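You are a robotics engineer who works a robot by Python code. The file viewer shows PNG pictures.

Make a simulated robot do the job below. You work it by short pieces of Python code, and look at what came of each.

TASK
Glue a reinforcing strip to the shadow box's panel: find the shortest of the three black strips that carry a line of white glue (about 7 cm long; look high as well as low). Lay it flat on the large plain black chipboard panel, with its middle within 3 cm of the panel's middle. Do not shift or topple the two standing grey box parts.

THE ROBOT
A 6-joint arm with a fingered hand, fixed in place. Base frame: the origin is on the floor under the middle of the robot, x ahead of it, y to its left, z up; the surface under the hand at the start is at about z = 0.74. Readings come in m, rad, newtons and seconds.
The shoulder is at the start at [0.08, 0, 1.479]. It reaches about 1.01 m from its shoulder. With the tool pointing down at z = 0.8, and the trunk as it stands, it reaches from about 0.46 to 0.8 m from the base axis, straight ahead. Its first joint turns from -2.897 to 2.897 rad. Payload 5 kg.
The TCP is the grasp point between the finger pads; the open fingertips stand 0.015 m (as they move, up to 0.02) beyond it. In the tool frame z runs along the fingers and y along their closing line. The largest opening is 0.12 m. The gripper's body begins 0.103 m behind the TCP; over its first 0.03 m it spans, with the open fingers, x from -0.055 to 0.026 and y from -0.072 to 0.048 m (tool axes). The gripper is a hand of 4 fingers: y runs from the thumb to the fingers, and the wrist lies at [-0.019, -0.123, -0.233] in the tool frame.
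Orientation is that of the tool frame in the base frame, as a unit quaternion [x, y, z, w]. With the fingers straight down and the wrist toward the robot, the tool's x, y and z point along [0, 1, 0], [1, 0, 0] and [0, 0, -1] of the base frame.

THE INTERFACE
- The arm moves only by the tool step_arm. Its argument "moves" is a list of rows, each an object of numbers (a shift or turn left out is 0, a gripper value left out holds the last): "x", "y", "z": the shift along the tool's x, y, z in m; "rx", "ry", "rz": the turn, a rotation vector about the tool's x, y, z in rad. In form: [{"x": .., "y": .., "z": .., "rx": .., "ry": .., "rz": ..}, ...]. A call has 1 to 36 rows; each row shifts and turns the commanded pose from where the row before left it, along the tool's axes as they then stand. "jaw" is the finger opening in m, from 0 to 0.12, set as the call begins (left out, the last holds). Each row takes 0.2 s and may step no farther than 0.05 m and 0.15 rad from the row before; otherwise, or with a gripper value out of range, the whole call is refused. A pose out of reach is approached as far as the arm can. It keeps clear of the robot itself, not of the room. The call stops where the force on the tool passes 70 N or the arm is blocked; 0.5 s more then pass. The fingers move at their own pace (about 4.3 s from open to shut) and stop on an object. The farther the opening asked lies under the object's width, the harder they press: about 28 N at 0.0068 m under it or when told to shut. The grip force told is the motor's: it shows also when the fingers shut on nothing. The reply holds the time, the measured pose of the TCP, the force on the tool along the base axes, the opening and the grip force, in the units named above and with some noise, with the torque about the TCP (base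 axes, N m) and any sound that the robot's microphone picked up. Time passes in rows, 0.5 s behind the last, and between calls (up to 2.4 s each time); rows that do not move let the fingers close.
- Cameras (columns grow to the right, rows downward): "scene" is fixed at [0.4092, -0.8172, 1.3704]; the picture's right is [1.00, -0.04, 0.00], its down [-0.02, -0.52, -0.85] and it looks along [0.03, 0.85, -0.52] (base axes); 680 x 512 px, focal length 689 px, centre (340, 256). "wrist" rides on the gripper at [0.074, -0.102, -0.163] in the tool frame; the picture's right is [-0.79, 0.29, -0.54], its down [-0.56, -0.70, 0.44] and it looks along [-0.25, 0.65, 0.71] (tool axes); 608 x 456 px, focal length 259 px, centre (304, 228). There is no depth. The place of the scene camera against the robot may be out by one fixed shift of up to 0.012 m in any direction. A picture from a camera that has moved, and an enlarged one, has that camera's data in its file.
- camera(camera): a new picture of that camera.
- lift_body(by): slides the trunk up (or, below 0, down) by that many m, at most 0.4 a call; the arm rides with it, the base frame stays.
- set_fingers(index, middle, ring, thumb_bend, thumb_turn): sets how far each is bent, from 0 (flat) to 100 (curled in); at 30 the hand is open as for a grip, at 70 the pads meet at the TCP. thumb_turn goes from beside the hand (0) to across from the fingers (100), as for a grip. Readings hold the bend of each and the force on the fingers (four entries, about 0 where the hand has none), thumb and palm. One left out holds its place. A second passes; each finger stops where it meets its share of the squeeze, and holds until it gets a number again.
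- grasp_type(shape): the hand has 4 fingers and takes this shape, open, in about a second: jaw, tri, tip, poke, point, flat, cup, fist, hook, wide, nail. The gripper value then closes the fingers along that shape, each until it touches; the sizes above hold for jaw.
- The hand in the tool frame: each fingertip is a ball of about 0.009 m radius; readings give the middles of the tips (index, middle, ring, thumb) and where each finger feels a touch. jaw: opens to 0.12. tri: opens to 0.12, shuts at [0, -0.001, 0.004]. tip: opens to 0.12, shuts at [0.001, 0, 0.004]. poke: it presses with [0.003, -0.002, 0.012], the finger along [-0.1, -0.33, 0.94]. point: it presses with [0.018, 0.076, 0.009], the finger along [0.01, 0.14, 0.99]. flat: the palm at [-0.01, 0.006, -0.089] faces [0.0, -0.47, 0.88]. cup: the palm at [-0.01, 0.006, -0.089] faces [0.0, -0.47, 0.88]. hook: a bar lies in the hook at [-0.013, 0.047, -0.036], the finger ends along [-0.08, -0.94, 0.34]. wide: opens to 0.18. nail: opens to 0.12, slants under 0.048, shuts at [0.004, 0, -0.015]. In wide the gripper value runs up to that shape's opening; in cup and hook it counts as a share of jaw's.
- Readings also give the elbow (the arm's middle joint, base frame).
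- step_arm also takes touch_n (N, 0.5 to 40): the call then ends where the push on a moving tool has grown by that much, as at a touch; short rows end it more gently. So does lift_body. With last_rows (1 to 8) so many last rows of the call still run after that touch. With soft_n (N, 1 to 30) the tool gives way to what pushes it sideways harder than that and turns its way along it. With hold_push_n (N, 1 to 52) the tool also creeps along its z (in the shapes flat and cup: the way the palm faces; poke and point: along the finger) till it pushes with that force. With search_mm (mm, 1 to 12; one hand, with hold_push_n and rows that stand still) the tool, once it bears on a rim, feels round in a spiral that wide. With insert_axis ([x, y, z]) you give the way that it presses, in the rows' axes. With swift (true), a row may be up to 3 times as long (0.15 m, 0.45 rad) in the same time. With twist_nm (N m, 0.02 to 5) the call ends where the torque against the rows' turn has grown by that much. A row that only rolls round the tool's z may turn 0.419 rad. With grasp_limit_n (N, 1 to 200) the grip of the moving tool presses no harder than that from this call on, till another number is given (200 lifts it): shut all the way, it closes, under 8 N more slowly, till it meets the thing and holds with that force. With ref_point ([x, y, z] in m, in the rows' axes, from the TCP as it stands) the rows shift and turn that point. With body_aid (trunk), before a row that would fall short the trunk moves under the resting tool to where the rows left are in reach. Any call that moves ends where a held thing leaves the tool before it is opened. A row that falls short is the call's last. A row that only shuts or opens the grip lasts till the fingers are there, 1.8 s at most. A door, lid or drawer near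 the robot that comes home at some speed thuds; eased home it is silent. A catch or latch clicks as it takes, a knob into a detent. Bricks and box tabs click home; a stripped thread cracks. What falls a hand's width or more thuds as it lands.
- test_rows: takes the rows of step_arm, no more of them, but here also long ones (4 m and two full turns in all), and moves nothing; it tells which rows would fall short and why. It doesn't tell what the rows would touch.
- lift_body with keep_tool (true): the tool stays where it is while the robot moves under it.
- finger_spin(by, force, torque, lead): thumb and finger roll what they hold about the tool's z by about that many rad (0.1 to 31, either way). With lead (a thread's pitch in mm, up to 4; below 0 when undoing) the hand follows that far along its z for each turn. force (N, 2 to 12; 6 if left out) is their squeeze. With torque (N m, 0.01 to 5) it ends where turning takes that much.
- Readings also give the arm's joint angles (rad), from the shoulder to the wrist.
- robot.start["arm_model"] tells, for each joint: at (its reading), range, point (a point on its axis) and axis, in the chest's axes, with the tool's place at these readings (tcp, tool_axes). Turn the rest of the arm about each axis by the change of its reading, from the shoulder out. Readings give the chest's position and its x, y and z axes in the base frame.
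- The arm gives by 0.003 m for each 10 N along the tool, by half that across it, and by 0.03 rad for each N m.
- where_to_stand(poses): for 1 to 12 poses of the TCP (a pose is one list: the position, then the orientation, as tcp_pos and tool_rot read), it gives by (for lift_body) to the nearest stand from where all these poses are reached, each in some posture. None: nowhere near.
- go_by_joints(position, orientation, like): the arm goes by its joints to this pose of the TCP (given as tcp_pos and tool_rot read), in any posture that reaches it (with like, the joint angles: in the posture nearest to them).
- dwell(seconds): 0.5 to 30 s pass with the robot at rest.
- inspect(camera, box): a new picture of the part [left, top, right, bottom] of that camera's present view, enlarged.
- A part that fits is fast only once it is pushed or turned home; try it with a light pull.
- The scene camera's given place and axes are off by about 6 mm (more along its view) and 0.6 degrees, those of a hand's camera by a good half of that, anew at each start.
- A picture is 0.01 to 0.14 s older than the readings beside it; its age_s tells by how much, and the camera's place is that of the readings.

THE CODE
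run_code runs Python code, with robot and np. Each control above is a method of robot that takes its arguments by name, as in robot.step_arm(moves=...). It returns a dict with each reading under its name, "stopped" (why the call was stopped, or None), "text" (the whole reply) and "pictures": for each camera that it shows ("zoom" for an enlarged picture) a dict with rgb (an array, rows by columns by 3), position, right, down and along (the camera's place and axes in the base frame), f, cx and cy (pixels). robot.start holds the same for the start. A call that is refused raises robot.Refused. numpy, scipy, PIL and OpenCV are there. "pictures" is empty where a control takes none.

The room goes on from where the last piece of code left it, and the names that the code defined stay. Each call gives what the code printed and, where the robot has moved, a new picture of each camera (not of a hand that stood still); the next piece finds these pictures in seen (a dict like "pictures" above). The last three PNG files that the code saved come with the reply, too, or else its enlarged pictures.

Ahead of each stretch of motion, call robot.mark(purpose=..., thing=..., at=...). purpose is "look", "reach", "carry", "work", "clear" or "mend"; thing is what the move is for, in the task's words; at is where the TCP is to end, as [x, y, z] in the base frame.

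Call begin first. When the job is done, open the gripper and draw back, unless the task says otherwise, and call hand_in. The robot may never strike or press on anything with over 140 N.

Request:
begin()

```text
The code runs in /workdir/runs/start0.
t: 0.0
tcp_pos: [0.5138, 0.0529, 1.1191]
tool_rot: [0.707, 0.707, 0.0, 0.0]
ft_force: [1.0, 0.3, -0.3]
torque: [0.03, 0.0, -0.01]
opening: 0.1196
grasp_force: 0.1
shape: jaw
bend: [30.0, 30.0, 30.0, 30.0, 97.0]
finger forces: [0.0, 0.1, 0.0, 0.1, 0.0, 0.0]
fingertips: [[0.0079, 0.0682, 0.0045], [-0.0143, 0.069, 0.0042], [-0.0359, 0.0697, 0.0], [0.0003, -0.0691, 0.0027]]
joint angles: [-0.108, 0.157, 0.0, 2.435, -0.07, -1.948, 0.061]
elbow: [0.1805, 0.01, 1.0857]
trunk travel left (down, up): [-0.758, 0.082]
chest position: [-0.0011, 0.0002, 1.4801]
chest axes: [[1.0, -0.0002, -0.0001], [0.0002, 1.0, 0.0], [0.0001, 0.0, 1.0]]
at 0 s; pictures: scene, wrist
```

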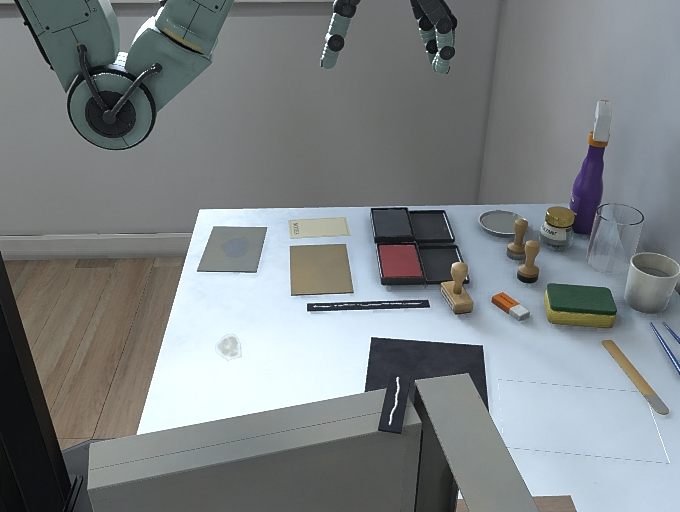

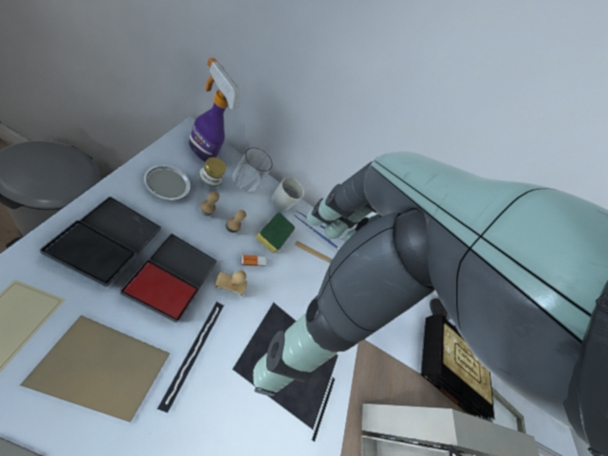

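```python
import numpy as np, json
from PIL import Image
s=robot.start
print(s.keys())
print(s['arm_model'])
for k,p in s['pictures'].items():
    print(k,{a:b for a,b in p.items() if a!='rgb'})
z1=robot.inspect(camera='scene',box=[320,320,500,460])
print(z1['text'])
Image.fromarray(z1['pictures']['zoom']['rgb']).save('z1.png')
z2=robot.inspect(camera='wrist',box=[210,280,440,456])
Image.fromarray(z2['pictures']['zoom']['rgb']).save('z2.png')
z3=robot.inspect(camera='wrist',box=[340,290,560,456])
Image.fromarray(z3['pictures']['zoom']['rgb']).save('z3.png')
```

```text
dict_keys(['stopped', 'text', 't', 'tcp_pos', 'tool_rot', 'ft_force', 'torque', 'opening', 'grasp_force', 'shape', 'bend', 'finger forces', 'fingertips', 'joint angles', 'elbow', 'trunk travel left (down, up)', 'chest position', 'chest axes', 'pictures', 'arm_model'])
{'at': [-0.10734, 0.15673, 0.0, 2.43456, -0.06946, -1.94744, 0.06039], 'range': [[-2.86234, 2.86234], [-1.15192, 2.16421], [0.0, 0.0], [0.03491, 2.56563], [-2.86234, 2.86234], [-2.00713, 2.00713], [-3.00197, 3.00197]], 'point': [[0.0799, 0.0, 0.1051], [0.0799, 0.0, 0.0001], [0.0989, 0.002, -0.1206], [0.1811, 0.0109, -0.396], [0.2705, 0.0205, -0.3235], [0.3906, 0.0335, -0.1265], [0.4328, 0.0335, -0.1824]], 'axis': [[0.0001, 0.0, -1.0], [0.1072, -0.9942, 0.0], [0.0, 0.0, 0.0], [0.1072, -0.9942, 0.0], [0.5199, 0.056, 0.8524], [0.0481, -0.9982, 0.0363], [0.6019, -0.0001, -0.7986]], 'slides': [False, False, False, False, False, False, False], 'tcp': [0.5136, 0.0529, -0.3595], 'tool_axes': [[0.0001, 1.0, 0.0], [1.0, -0.0001, 0.0001], [0.0001, 0.0, -1.0]]}
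scene {'position': array([ 0.4092, -0.8172,  1.3704]), 'right': array([ 0.9993, -0.0376,  0.    ]), 'down': array([-0.0197, -0.5225, -0.8524]), 'along': array([ 0.0321,  0.8518, -0.5229]), 'f': 689.1, 'cx': 340.0, 'cy': 256.0, 'age_s': 0.03}
wrist {'position': array([0.4107, 0.1263, 1.2825]), 'right': array([ 0.287 , -0.7889,  0.5433]), 'down': array([-0.7008, -0.5596, -0.4424]), 'along': array([ 0.6532, -0.2538, -0.7134]), 'f': 258.9, 'cx': 304.0, 'cy': 228.0, 'age_s': 0.036}
3.66 times; it has an f, cx and cy of its own
at 0 s; pictures: z1.png, z2.png, z3.png
```

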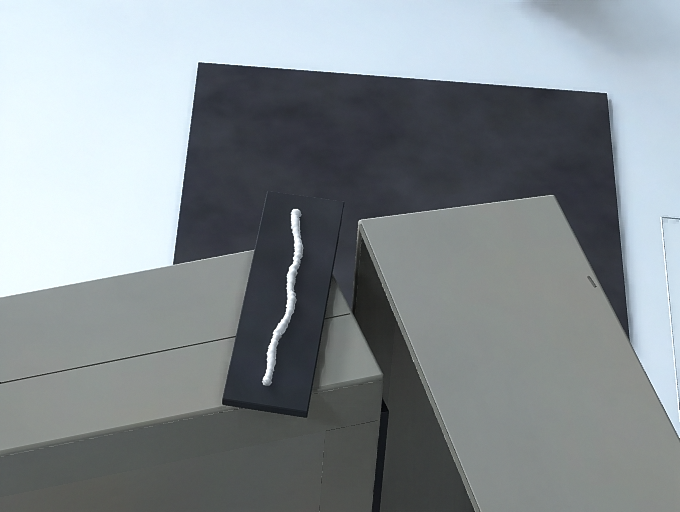

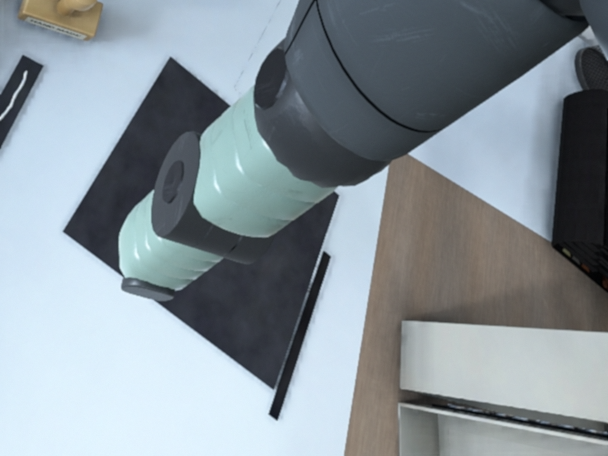

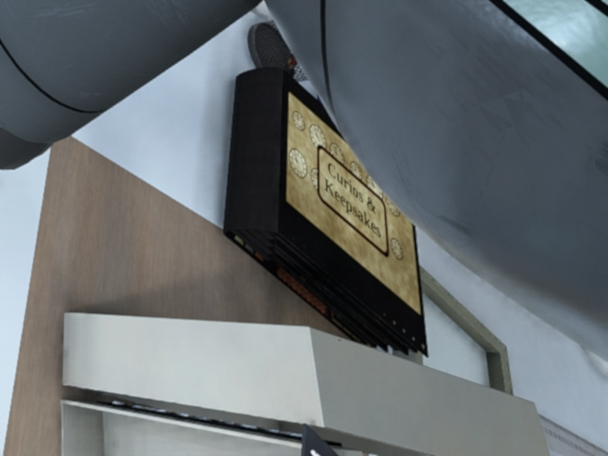

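```python
def ray(p,u,v):
    d=p['along']+p['right']*(u-p['cx'])/p['f']+p['down']*(v-p['cy'])/p['f']
    return np.array(p['position']),d/np.linalg.norm(d)
def onz(p,u,v,z):
    o,d=ray(p,u,v); return o+d*(z-o[2])/d[2]
def proj(p,X):
    d=np.array(X)-p['position']; w=d@p['along']
    return np.array([p['cx']+p['f']*(d@p['right'])/w,p['cy']+p['f']*(d@p['down'])/w])
def tri(*obs):
    A=np.zeros((3,3));b=np.zeros(3);R=[]
    for p,u,v in obs:
        o,d=ray(p,u,v);M=np.eye(3)-np.outer(d,d);A+=M;b+=M@o;R.append((o,M))
    X=np.linalg.solve(A,b)
    return X,[float(np.linalg.norm(M@(X-o))) for o,M in R]
np.set_printoptions(precision=4,suppress=True)
S=s['pictures']['scene'];W=s['pictures']['wrist']
Z1=z1['pictures']['zoom'];Z2=z2['pictures']['zoom'];Z3=z3['pictures']['zoom']
print('panel',tri((Z1,198,63),(Z2,64,231)),tri((Z1,607,93),(Z2,171,57)))
for uv in [(64,231),(171,57),(339,194),(274,389)]: print(onz(Z2,*uv,0.742))
for uv in [(198,63),(607,93)]: print(onz(Z1,*uv,0.742))
print('long',onz(S,307,307,.742),onz(S,429,303,.742),onz(W,163,409,.742),onz(W,220,303,.742))
print('plain',onz(Z2,273,417,.742),onz(Z2,327,254,.742))
print('box2',tri((Z1,360,220),(Z3,322,427)),tri((Z1,554,195),(Z3,309,327)))
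print('strip corner',tri((Z1,344,202),(Z3,305,424)))
a=robot.inspect(camera='wrist',box=[355,390,480,456]);Z4=a['pictures']['zoom'];Image.fromarray(Z4['rgb']).save('z4.png')
a=robot.inspect(camera='scene',box=[380,360,600,512]);Z5=a['pictures']['zoom'];Image.fromarray(Z5['rgb']).save('z5.png')
a=robot.inspect(camera='scene',box=[40,280,440,512]);Z6=a['pictures']['zoom'];Image.fromarray(Z6['rgb']).save('z6.png')
```

```text
panel (array([ 0.4927, -0.0362,  0.7547]), [0.009420580026842307, 0.009420580026842427]) (array([ 0.6469, -0.0603,  0.7559]), [0.007423905923644232, 0.007423905923644307])
[ 0.5045 -0.0403  0.742 ]
[ 0.6615 -0.0659  0.742 ]
[ 0.63   -0.2727  0.742 ]
[ 0.4713 -0.2479  0.742 ]
[ 0.4848 -0.0224  0.742 ]
[ 0.6442 -0.0473  0.742 ]
long [0.3907 0.0567 0.742 ] [0.582  0.0602 0.742 ] [0.4136 0.038  0.742 ] [0.6003 0.0414 0.742 ]
plain [ 0.4551 -0.2524  0.742 ] [ 0.5777 -0.2724  0.742 ]
box2 (array([ 0.4996, -0.3639,  0.9655]), [0.007660399816348606, 0.007660399816348757]) (array([ 0.5475, -0.3563,  0.9661]), [0.007710742767283702, 0.007710742767283886])
strip corner (array([ 0.4975, -0.3534,  0.962 ]), [0.007849141210027407, 0.00784914121002725])
at 0 s; pictures: z4.png, z5.png, z6.png
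```

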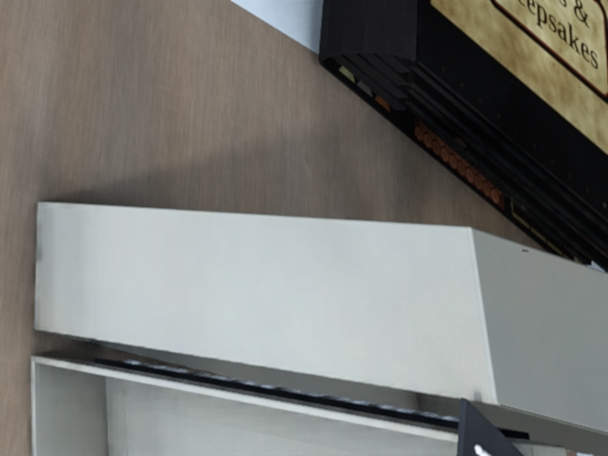

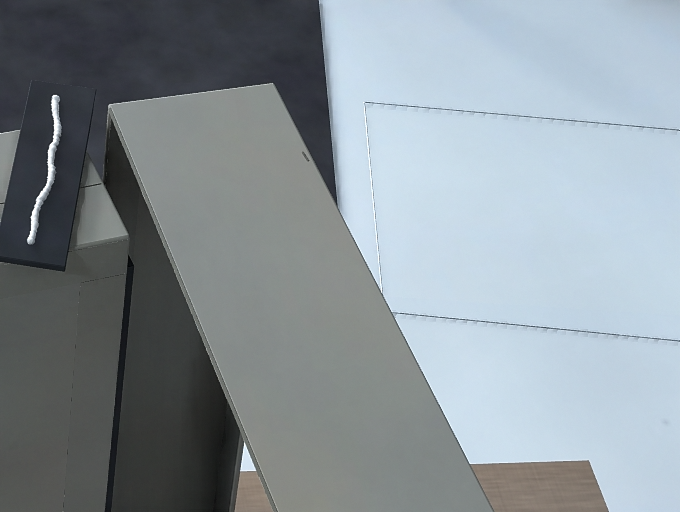

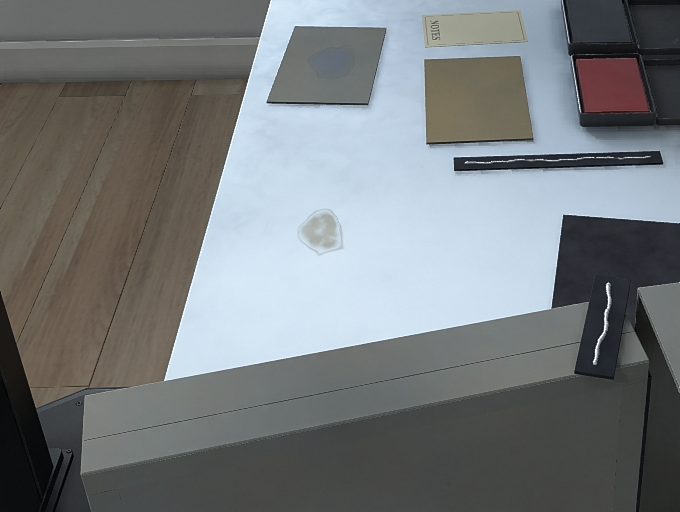

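```python
for z in [0.94,0.95,0.96,0.97]:
    c=[onz(Z1,*uv,z) for uv in [(268,192),(344,202),(307,411),(222,399)]]
    print(z,np.array(c)[:,:2].tolist(),np.linalg.norm(c[0]-c[1]),np.linalg.norm(c[1]-c[2]),np.linalg.norm(c[2]-c[3]),np.linalg.norm(c[3]-c[0]))
z=0.955
print('box1',[onz(Z6,*uv,z) for uv in [(85,395),(80,473)]],[onz(Z1,*uv,z) for uv in [(382,375),(331,276),(253,250),(0,297),(0,452)]])
print('box2',[onz(Z5,*uv,z) for uv in [(109,104),(274,83),(278,511),(493,511)]])
a=robot.inspect(camera='scene',box=[355,360,455,440]);Z7=a['pictures']['zoom'];im=Z7['rgb'].astype(float);Image.fromarray((255*(im/255)**0.6).astype('uint8')).save('z7.png')
a=robot.inspect(camera='wrist',box=[420,400,540,456]);Z8=a['pictures']['zoom'];Image.fromarray(Z8['rgb']).save('z8.png')
a=robot.inspect(camera='scene',box=[280,0,500,120]);Z9=a['pictures']['zoom'];Image.fromarray(Z9['rgb']).save('z9.png')
```

```text
0.94 [[0.47484352659125717, -0.32635541327225664], [0.4938102702029651, -0.33089106528126677], [0.4762693903404688, -0.4021265131057264], [0.4570105723038095, -0.397647112691694]] 0.019501525642346567 0.07336328436692183 0.01977288800955457 0.07348823487286658
0.95 [[0.47331835171692493, -0.33775979493414665], [0.49184441820010805, -0.34219006469387675], [0.4747110866615545, -0.41177041382353013], [0.45589973186924143, -0.40739508869792784]] 0.019048423280767876 0.07165874709073869 0.019313480760261882 0.07178079447154523
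0.96 [[0.47179317684259275, -0.3491641765960366], [0.48987856619725106, -0.35348906410648673], [0.4731527829826403, -0.4214143145413339], [0.4547888914346734, -0.4171430647041618]] 0.018595320919189202 0.06995420981455554 0.018854073510969276 0.07007335407022404
0.97 [[0.4702680019682606, -0.3605685582579266], [0.4879127141943941, -0.3647880635190967], [0.471594479303726, -0.4310582152591376], [0.45367805100010533, -0.42689104071039563]] 0.01814221855761052 0.06824967253837241 0.018394666261676584 0.0683659136689027
box1 [array([ 0.2243, -0.4188,  0.955 ]), array([ 0.2344, -0.4644,  0.955 ])] [array([ 0.4921, -0.4063,  0.955 ]), array([ 0.4845, -0.3738,  0.955 ]), array([ 0.4669, -0.3641,  0.955 ]), array([ 0.406 , -0.3779,  0.955 ]), array([ 0.4056, -0.4261,  0.955 ])]
box2 [array([ 0.4938, -0.3543,  0.955 ]), array([ 0.5431, -0.3471,  0.955 ]), array([ 0.5147, -0.495 ,  0.955 ]), array([ 0.5647, -0.4969,  0.955 ])]
at 0 s; pictures: z7.png, z8.png, z9.png
```

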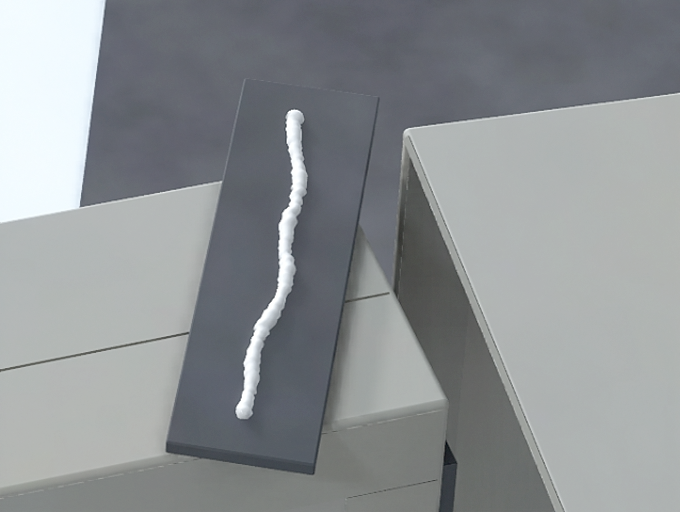

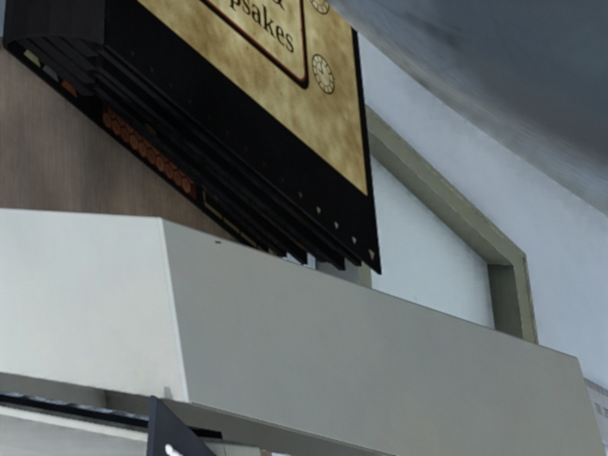

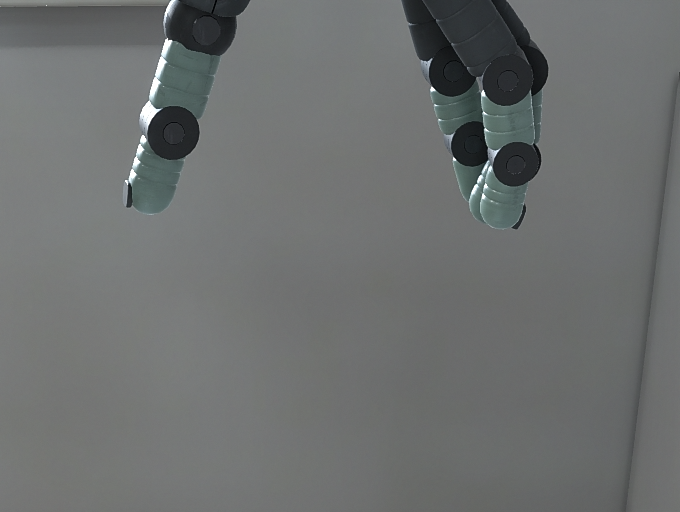

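```python
from scipy.spatial.transform import Rotation as Rot
import cv2
def mosaic(cam,n=4):
    w,h=(608,456) if cam=='wrist' else (680,512)
    base=robot.camera(camera=cam); P=dict(base['pictures'][cam])
    out=np.zeros((h*n,w*n,3),np.uint8); pos=[];R=[]
    for j in range(n):
        for i in range(n):
            a=robot.inspect(camera=cam,box=[i*w//n,j*h//n,(i+1)*w//n,(j+1)*h//n])['pictures']['zoom']
            out[j*h:(j+1)*h,i*w:(i+1)*w]=a['rgb']
            pos.append(a['position']);R.append([a['right'],a['down'],a['along']])
            if i==0 and j==0: P.update(f=a['f'],cx=a['cx'],cy=a['cy'])
    P['rgb']=out;P['position']=np.mean(pos,0);P['right'],P['down'],P['along']=np.mean(R,0)
    return P
MW0=mosaic('wrist');MS0=mosaic('scene')
print({k:v for k,v in MW0.items() if k!='rgb'});print({k:v for k,v in MS0.items() if k!='rgb'})
Image.fromarray(MW0['rgb'][700:1824,0:1500]).save('mw0.png')
Image.fromarray(MS0['rgb'][760:1900,1000:2500]).save('ms0.png')
R0=np.array([[0,1,0],[1,0,0],[0,0,-1.]]).T
def Ryaw(deg): return Rot.from_euler('z',deg,degrees=True).as_matrix()@R0
q=Rot.from_matrix(Ryaw(-14)).as_quat()
print(robot.where_to_stand(poses=[[0.48,-0.39,1.04,*q],[0.48,-0.39,0.95,*q],[0.567,-0.157,0.74,*q]])['text'])
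```

```text
{'position': array([0.4107, 0.1263, 1.2825]), 'right': array([ 0.287 , -0.7889,  0.5433]), 'down': array([-0.7008, -0.5596, -0.4424]), 'along': array([ 0.6532, -0.2538, -0.7134]), 'f': 1035.6, 'cx': 1216.0, 'cy': 912.0, 'age_s': 0.036}
{'position': array([ 0.4092, -0.8172,  1.3704]), 'right': array([ 0.9993, -0.0376,  0.    ]), 'down': array([-0.0197, -0.5225, -0.8524]), 'along': array([ 0.0321,  0.8518, -0.5229]), 'f': 2756.2, 'cx': 1360.0, 'cy': 1024.0, 'age_s': 0.03}
by: -0.1
at 0 s; pictures: scene, wrist, mw0.png, ms0.png
```

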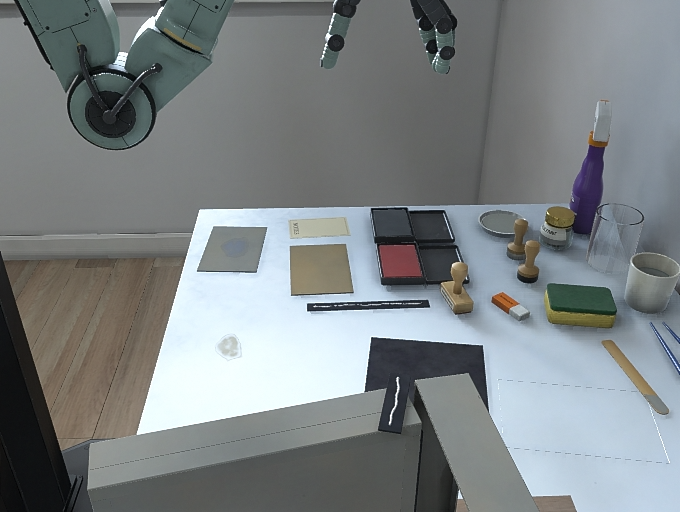

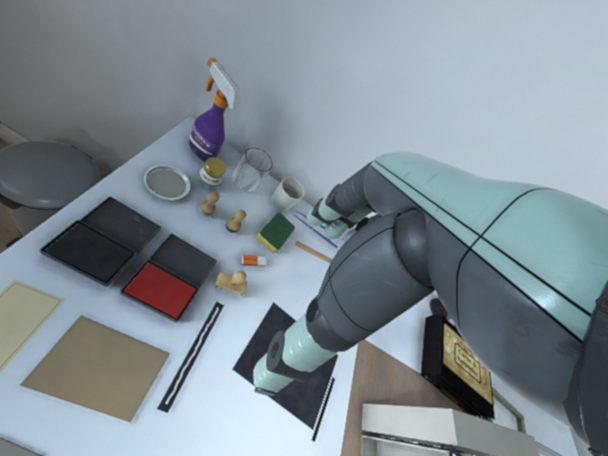

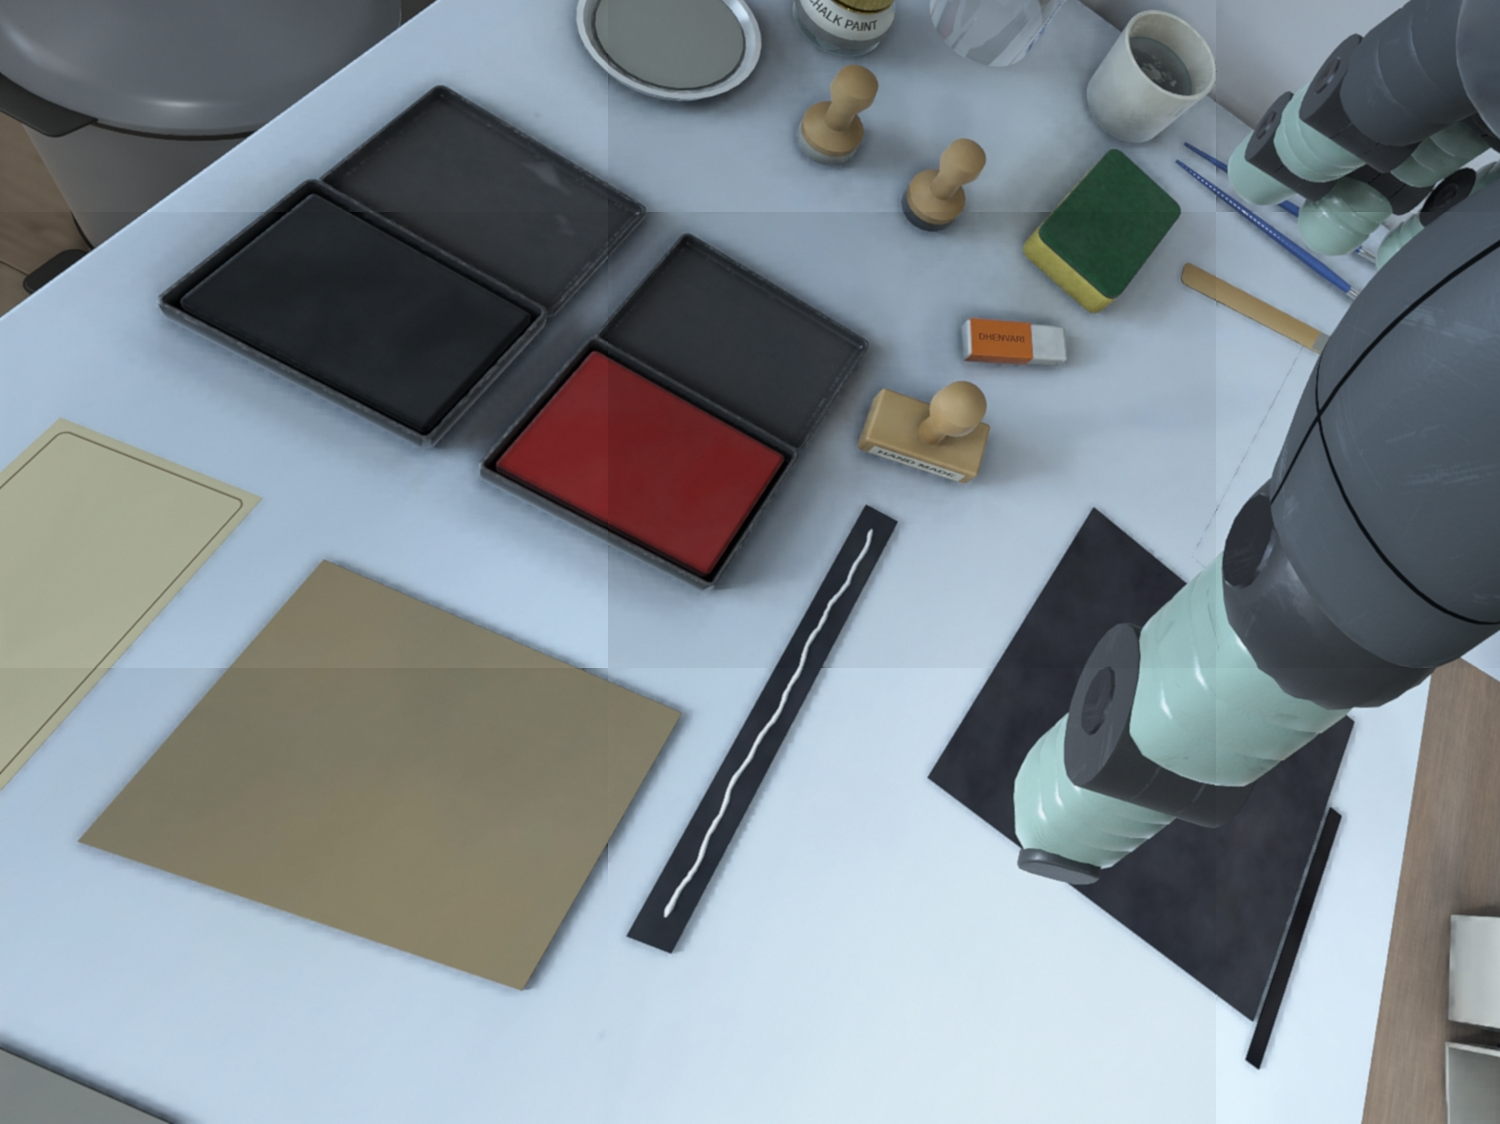

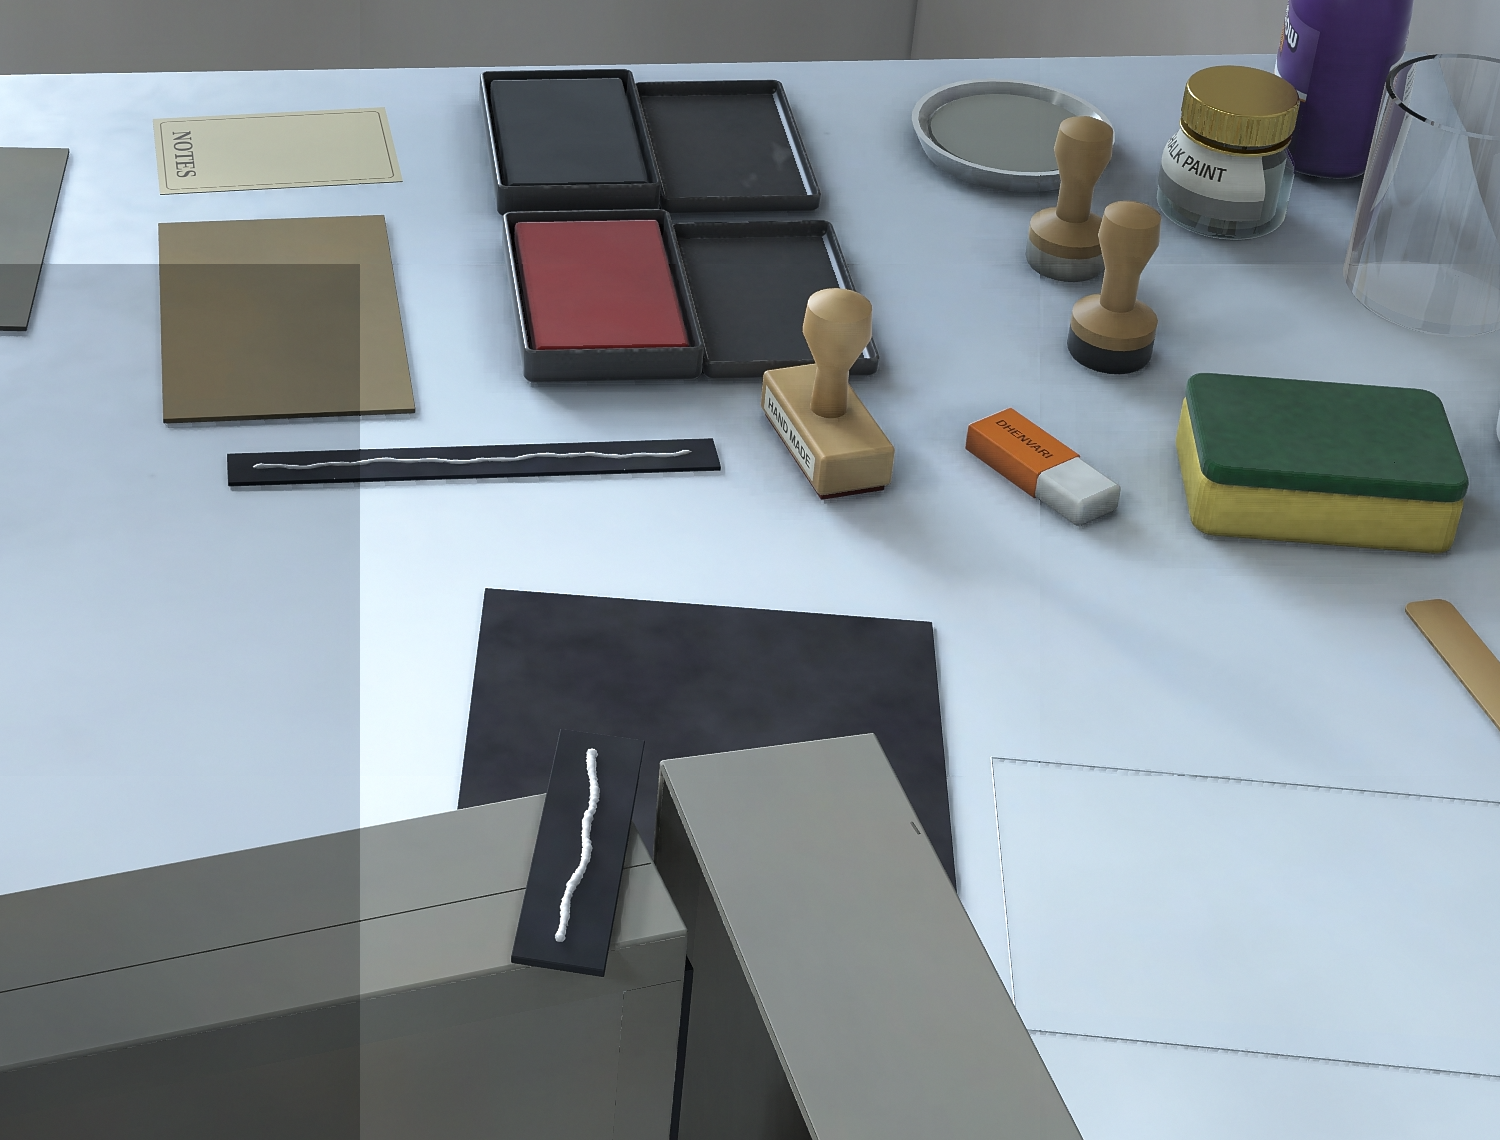

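```python
from scipy.optimize import least_squares
am=s['arm_model'];q0=np.array(am['at']);PT=np.array(am['point']);AX=np.array(am['axis']);RG=np.array(am['range'])
def fk(q,chest=np.array([0,0,1.48])):
    R=np.eye(3);t=np.zeros(3);pts=[]
    for i in range(7):
        pts.append(R@PT[i]+t+chest)
        if i==2: continue
        Ri=Rot.from_rotvec(AX[i]*(q[i]-q0[i])).as_matrix();ti=PT[i]-Ri@PT[i]
        t=R@ti+t;R=R@Ri
    return R@np.array(am['tcp'])+t+chest,R@np.array(am['tool_axes']).T,np.array(pts)
idx=[0,1,3,4,5,6]
def ik(p,R,cz=1.48,qi=q0):
    def f(x):
        q=np.zeros(7);q[idx]=x;a,b,_=fk(q,np.array([0,0,cz]));return np.r_[a-p,0.3*Rot.from_matrix(b@R.T).as_rotvec()]
    r=least_squares(f,np.array(qi)[idx],bounds=(RG[idx,0],RG[idx,1]));q=np.zeros(7);q[idx]=r.x
    return q,np.linalg.norm(r.fun),fk(q,np.array([0,0,cz]))[2]
for p,yaw,cz in [([0.5,-0.17,1.08],-7,1.48),([0.48,-0.39,1.04],-14,1.48),([0.48,-0.39,0.955],-14,1.48),([0.48,-0.39,0.955],-104,1.48),([0.567,-0.157,0.98],-9,1.48),([0.567,-0.157,0.88],-9,1.48),([0.567,-0.157,0.74],-9,1.48),([0.567,-0.157,0.74],-9,1.38),([0.567,-0.157,0.74],-9,1.33)]:
    q,e,pts=ik(np.array(p),Ryaw(yaw),cz);print(p,yaw,cz,q,round(e,4),'elbow',pts[3],'wrist',pts[5])
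```

```text
[0.5, -0.17, 1.08] -7 1.48 [ 0.5326  0.1306  0.      2.2969  0.2501 -1.8154 -0.2727] 0.0 elbow [ 0.1586 -0.0464  1.0815] wrist [ 0.3756 -0.1743  1.313 ]
[0.48, -0.39, 1.04] -14 1.48 [ 0.9414  0.3322  0.      1.8557  0.3981 -1.6568 -0.5532] 0.0 elbow [ 0.1796 -0.1369  1.1079] wrist [ 0.356  -0.3791  1.273 ]
[0.48, -0.39, 0.955] -14 1.48 [ 0.9414  0.2535  0.      1.7039  0.4    -1.4442 -0.6426] 0.0 elbow [ 0.1621 -0.1128  1.0957] wrist [ 0.356  -0.3791  1.188 ]
[0.48, -0.39, 0.955] -104 1.48 [ 0.5746  0.3024  0.      1.6331 -0.6093 -1.6736  1.0939] 0.0 elbow [ 0.2127 -0.0859  1.103 ] wrist [ 0.4909 -0.266   1.188 ]
[0.567, -0.157, 0.98] -9 1.48 [ 0.4085  0.1029  0.      1.9834  0.1512 -1.4572 -0.2196] 0.0 elbow [ 0.1536 -0.0319  1.0791] wrist [ 0.4425 -0.1569  1.213 ]
[0.567, -0.157, 0.88] -9 1.48 [ 0.4085  0.0404  0.      1.7553  0.1633 -1.1702 -0.2665] 0.0 elbow [ 0.1305 -0.0219  1.0749] wrist [ 0.4425 -0.1569  1.113 ]
[0.567, -0.157, 0.74] -9 1.48 [ 0.4085  0.0752  0.      1.2998  0.2198 -0.7568 -0.3633] 0.0 elbow [ 0.1434 -0.0275  1.077 ] wrist [ 0.4425 -0.1569  0.973 ]
[0.567, -0.157, 0.74] -9 1.38 [ 0.4085  0.0352  0.      1.6442  0.1729 -1.0555 -0.2881] 0.0 elbow [ 0.1286 -0.021   0.9746] wrist [ 0.4425 -0.1569  0.973 ]
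[0.567, -0.157, 0.74] -9 1.33 [ 0.4085  0.0435  0.      1.7812  0.1614 -1.1988 -0.2614] 0.0 elbow [ 0.1317 -0.0224  0.925 ] wrist [ 0.4425 -0.1569  0.973 ]
at 0 s; pictures: none, as the robot has not moved
```

```python
cmdP=np.array(s['tcp_pos']);cmdR=Rot.from_quat(s['tool_rot']).as_matrix()
def rows_from(poses,P=None,R=None):
    P=cmdP if P is None else P;R=cmdR if R is None else R;rows=[]
    for p,r in poses:
        d=R.T@(np.array(p)-P);w=Rot.from_matrix(R.T@r).as_rotvec()
        rows.append(dict(x=float(d[0]),y=float(d[1]),z=float(d[2]),rx=float(w[0]),ry=float(w[1]),rz=float(w[2])));P=np.array(p);R=r
    return rows
def path(ctrl,R1,n,P=None,R=None,ease=True):
    P=cmdP if P is None else P;R=cmdR if R is None else R
    C=[P]+[np.array(c,float) for c in ctrl];w=Rot.from_matrix(R.T@R1).as_rotvec();out=[]
    for i in range(1,n+1):
        t=i/n
        if ease:t=0.4*t+0.6*(3*t*t-2*t**3)
        c=list(C)
        while len(c)>1:c=[(1-t)*a+t*b for a,b in zip(c,c[1:])]
        out.append((c[0],R@Rot.from_rotvec(w*t).as_matrix()))
    return out
def go(poses,**kw):
    global cmdP,cmdR,last
    last=robot.step_arm(moves=rows_from(poses),**kw)
    if last['stopped'] or 'hold_push_n' in kw:
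        cmdP=np.array(last['tcp_pos']);cmdR=poses[-1][1]
    else: cmdP,cmdR=np.array(poses[-1][0]),poses[-1][1]
    print(last['text']);return last
H=[0.479,-0.392,1.045]
pp=path([[0.49,-0.30,1.10],H],Ryaw(-14),16)
print(robot.test_rows(moves=rows_from(pp))['text'])
print(robot.test_rows(moves=rows_from([(H,Ryaw(-14)),([0.479,-0.392,0.95],Ryaw(-14)),([0.479,-0.392,1.0],Ryaw(-14)),([0.567,-0.157,0.98],Ryaw(-9)),([0.567,-0.157,0.735],Ryaw(-9))]))['text'])
robot.mark(purpose='reach',thing='shortest black strip with glue',at=H)
r=robot.grasp_type(shape='nail');print(r['text'])
r=go(pp,jaw=0.03)
```

```text
every row is in reach
fingertips at the last pose, as now bent (base frame): [[0.547, -0.401, 1.041], [0.542, -0.422, 1.04], [0.537, -0.444, 1.045], [0.412, -0.375, 1.043]]
every row is in reach
fingertips at the last pose, as now bent (base frame): [[0.635, -0.16, 0.731], [0.633, -0.182, 0.73], [0.629, -0.203, 0.735], [0.499, -0.146, 0.733]]
t: 0.9
tcp_pos: [0.5137, 0.0531, 1.1192]
tool_rot: [0.707, 0.707, 0.0, 0.0]
ft_force: [0.3, 0.2, -1.0]
torque: [0.02, -0.02, -0.03]
opening: 0.116
grasp_force: 0.1
shape: nail
bend: [32.0, 90.0, 94.0, 30.0, 97.0]
finger forces: [0.0, 0.0, 0.0, 0.0, 0.0, 0.0]
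fingertips: [[-0.0006, 0.0636, 0.0044], [-0.012, -0.0037, -0.0494], [-0.0326, -0.0095, -0.0632], [0.0007, -0.0703, 0.0019]]
joint angles: [-0.108, 0.157, 0.0, 2.435, -0.07, -1.948, 0.061]
elbow: [0.1805, 0.01, 1.0857]
trunk travel left (down, up): [-0.758, 0.082]
chest position: [-0.0012, 0.0002, 1.4801]
chest axes: [[1.0, 0.0001, 0.0], [-0.0001, 1.0, 0.0], [0.0, 0.0, 1.0]]
t: 4.6
tcp_pos: [0.4776, -0.3931, 1.0459]
tool_rot: [0.789, 0.614, 0.003, -0.001]
ft_force: [-0.4, -0.4, 0.0]
torque: [-0.04, 0.01, -0.01]
opening: 0.0304
grasp_force: 0.0
shape: nail
bend: [71.0, 93.0, 95.0, 48.0, 100.0]
finger forces: [0.1, 0.1, 0.0, 0.0, 0.1, 0.0]
fingertips: [[0.004, 0.0238, -0.0154], [-0.0126, -0.0048, -0.0561], [-0.0325, -0.0081, -0.0652], [0.0033, -0.0249, -0.016]]
joint angles: [0.948, 0.342, 0.0, 1.862, 0.407, -1.672, -0.548]
elbow: [0.1794, -0.1398, 1.1096]
joints allow a turn about the tool's z of: [1.745, -0.873]
trunk travel left (down, up): [-0.758, 0.082]
chest position: [-0.0012, -0.0002, 1.4801]
chest axes: [[1.0, 0.0, 0.0], [0.0, 1.0, 0.0003], [0.0, -0.0003, 1.0]]
at 5 s; pictures: scene, wrist
```

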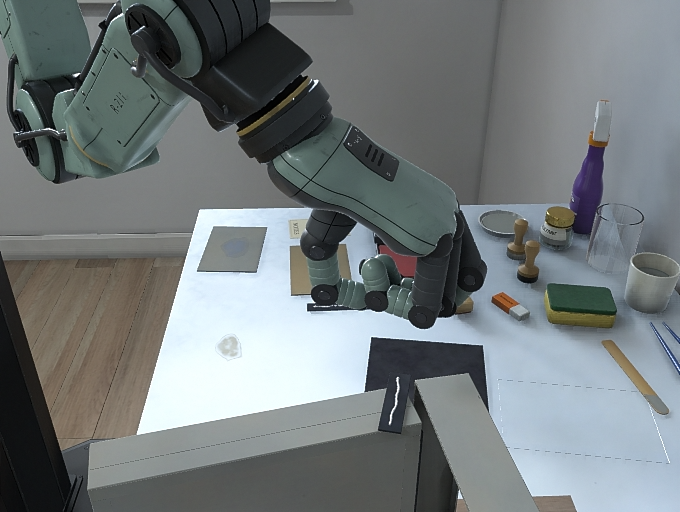

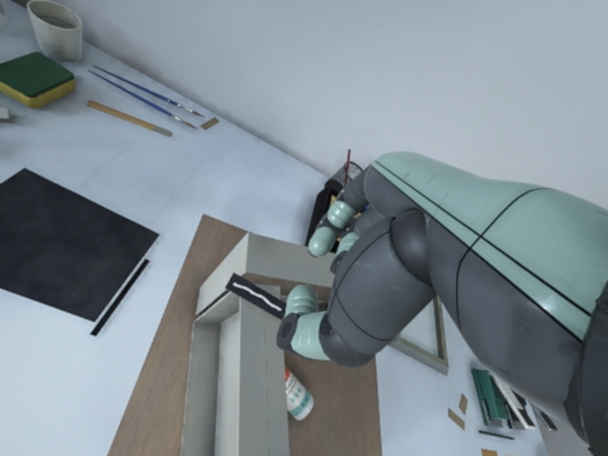

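```python
MW1=mosaic('wrist');MS1=mosaic('scene');r1=r
print({k:v for k,v in MW1.items() if k!='rgb'})
def zoom(cam,box,name,g=0.8,sc=2):
    Z=robot.inspect(camera=cam,box=box)['pictures']['zoom'];Z=dict(Z)
    im=(255*(Z['rgb']/255.)**g).astype('uint8');im=cv2.resize(im,None,fx=sc,fy=sc,interpolation=cv2.INTER_CUBIC)
    Z.update(rgb=im,f=Z['f']*sc,cx=Z['cx']*sc,cy=Z['cy']*sc);Image.fromarray(im).save(name);return Z
A1=zoom('wrist',[210,225,350,330],'a1.png')
A2=zoom('scene',[290,200,500,358],'a2.png')
Image.fromarray(MW1['rgb'][600:1824,0:1600]).save('mw1.png')
```

```text
{'position': array([ 0.3961, -0.2969,  1.2106]), 'right': array([ 0.0838, -0.838 ,  0.5392]), 'down': array([-0.8143, -0.3694, -0.4475]), 'along': array([ 0.5742, -0.4016, -0.7134]), 'f': 1035.6, 'cx': 1216.0, 'cy': 912.0, 'age_s': 0.049}
at 5 s; pictures: a1.png, a2.png, mw1.png
```

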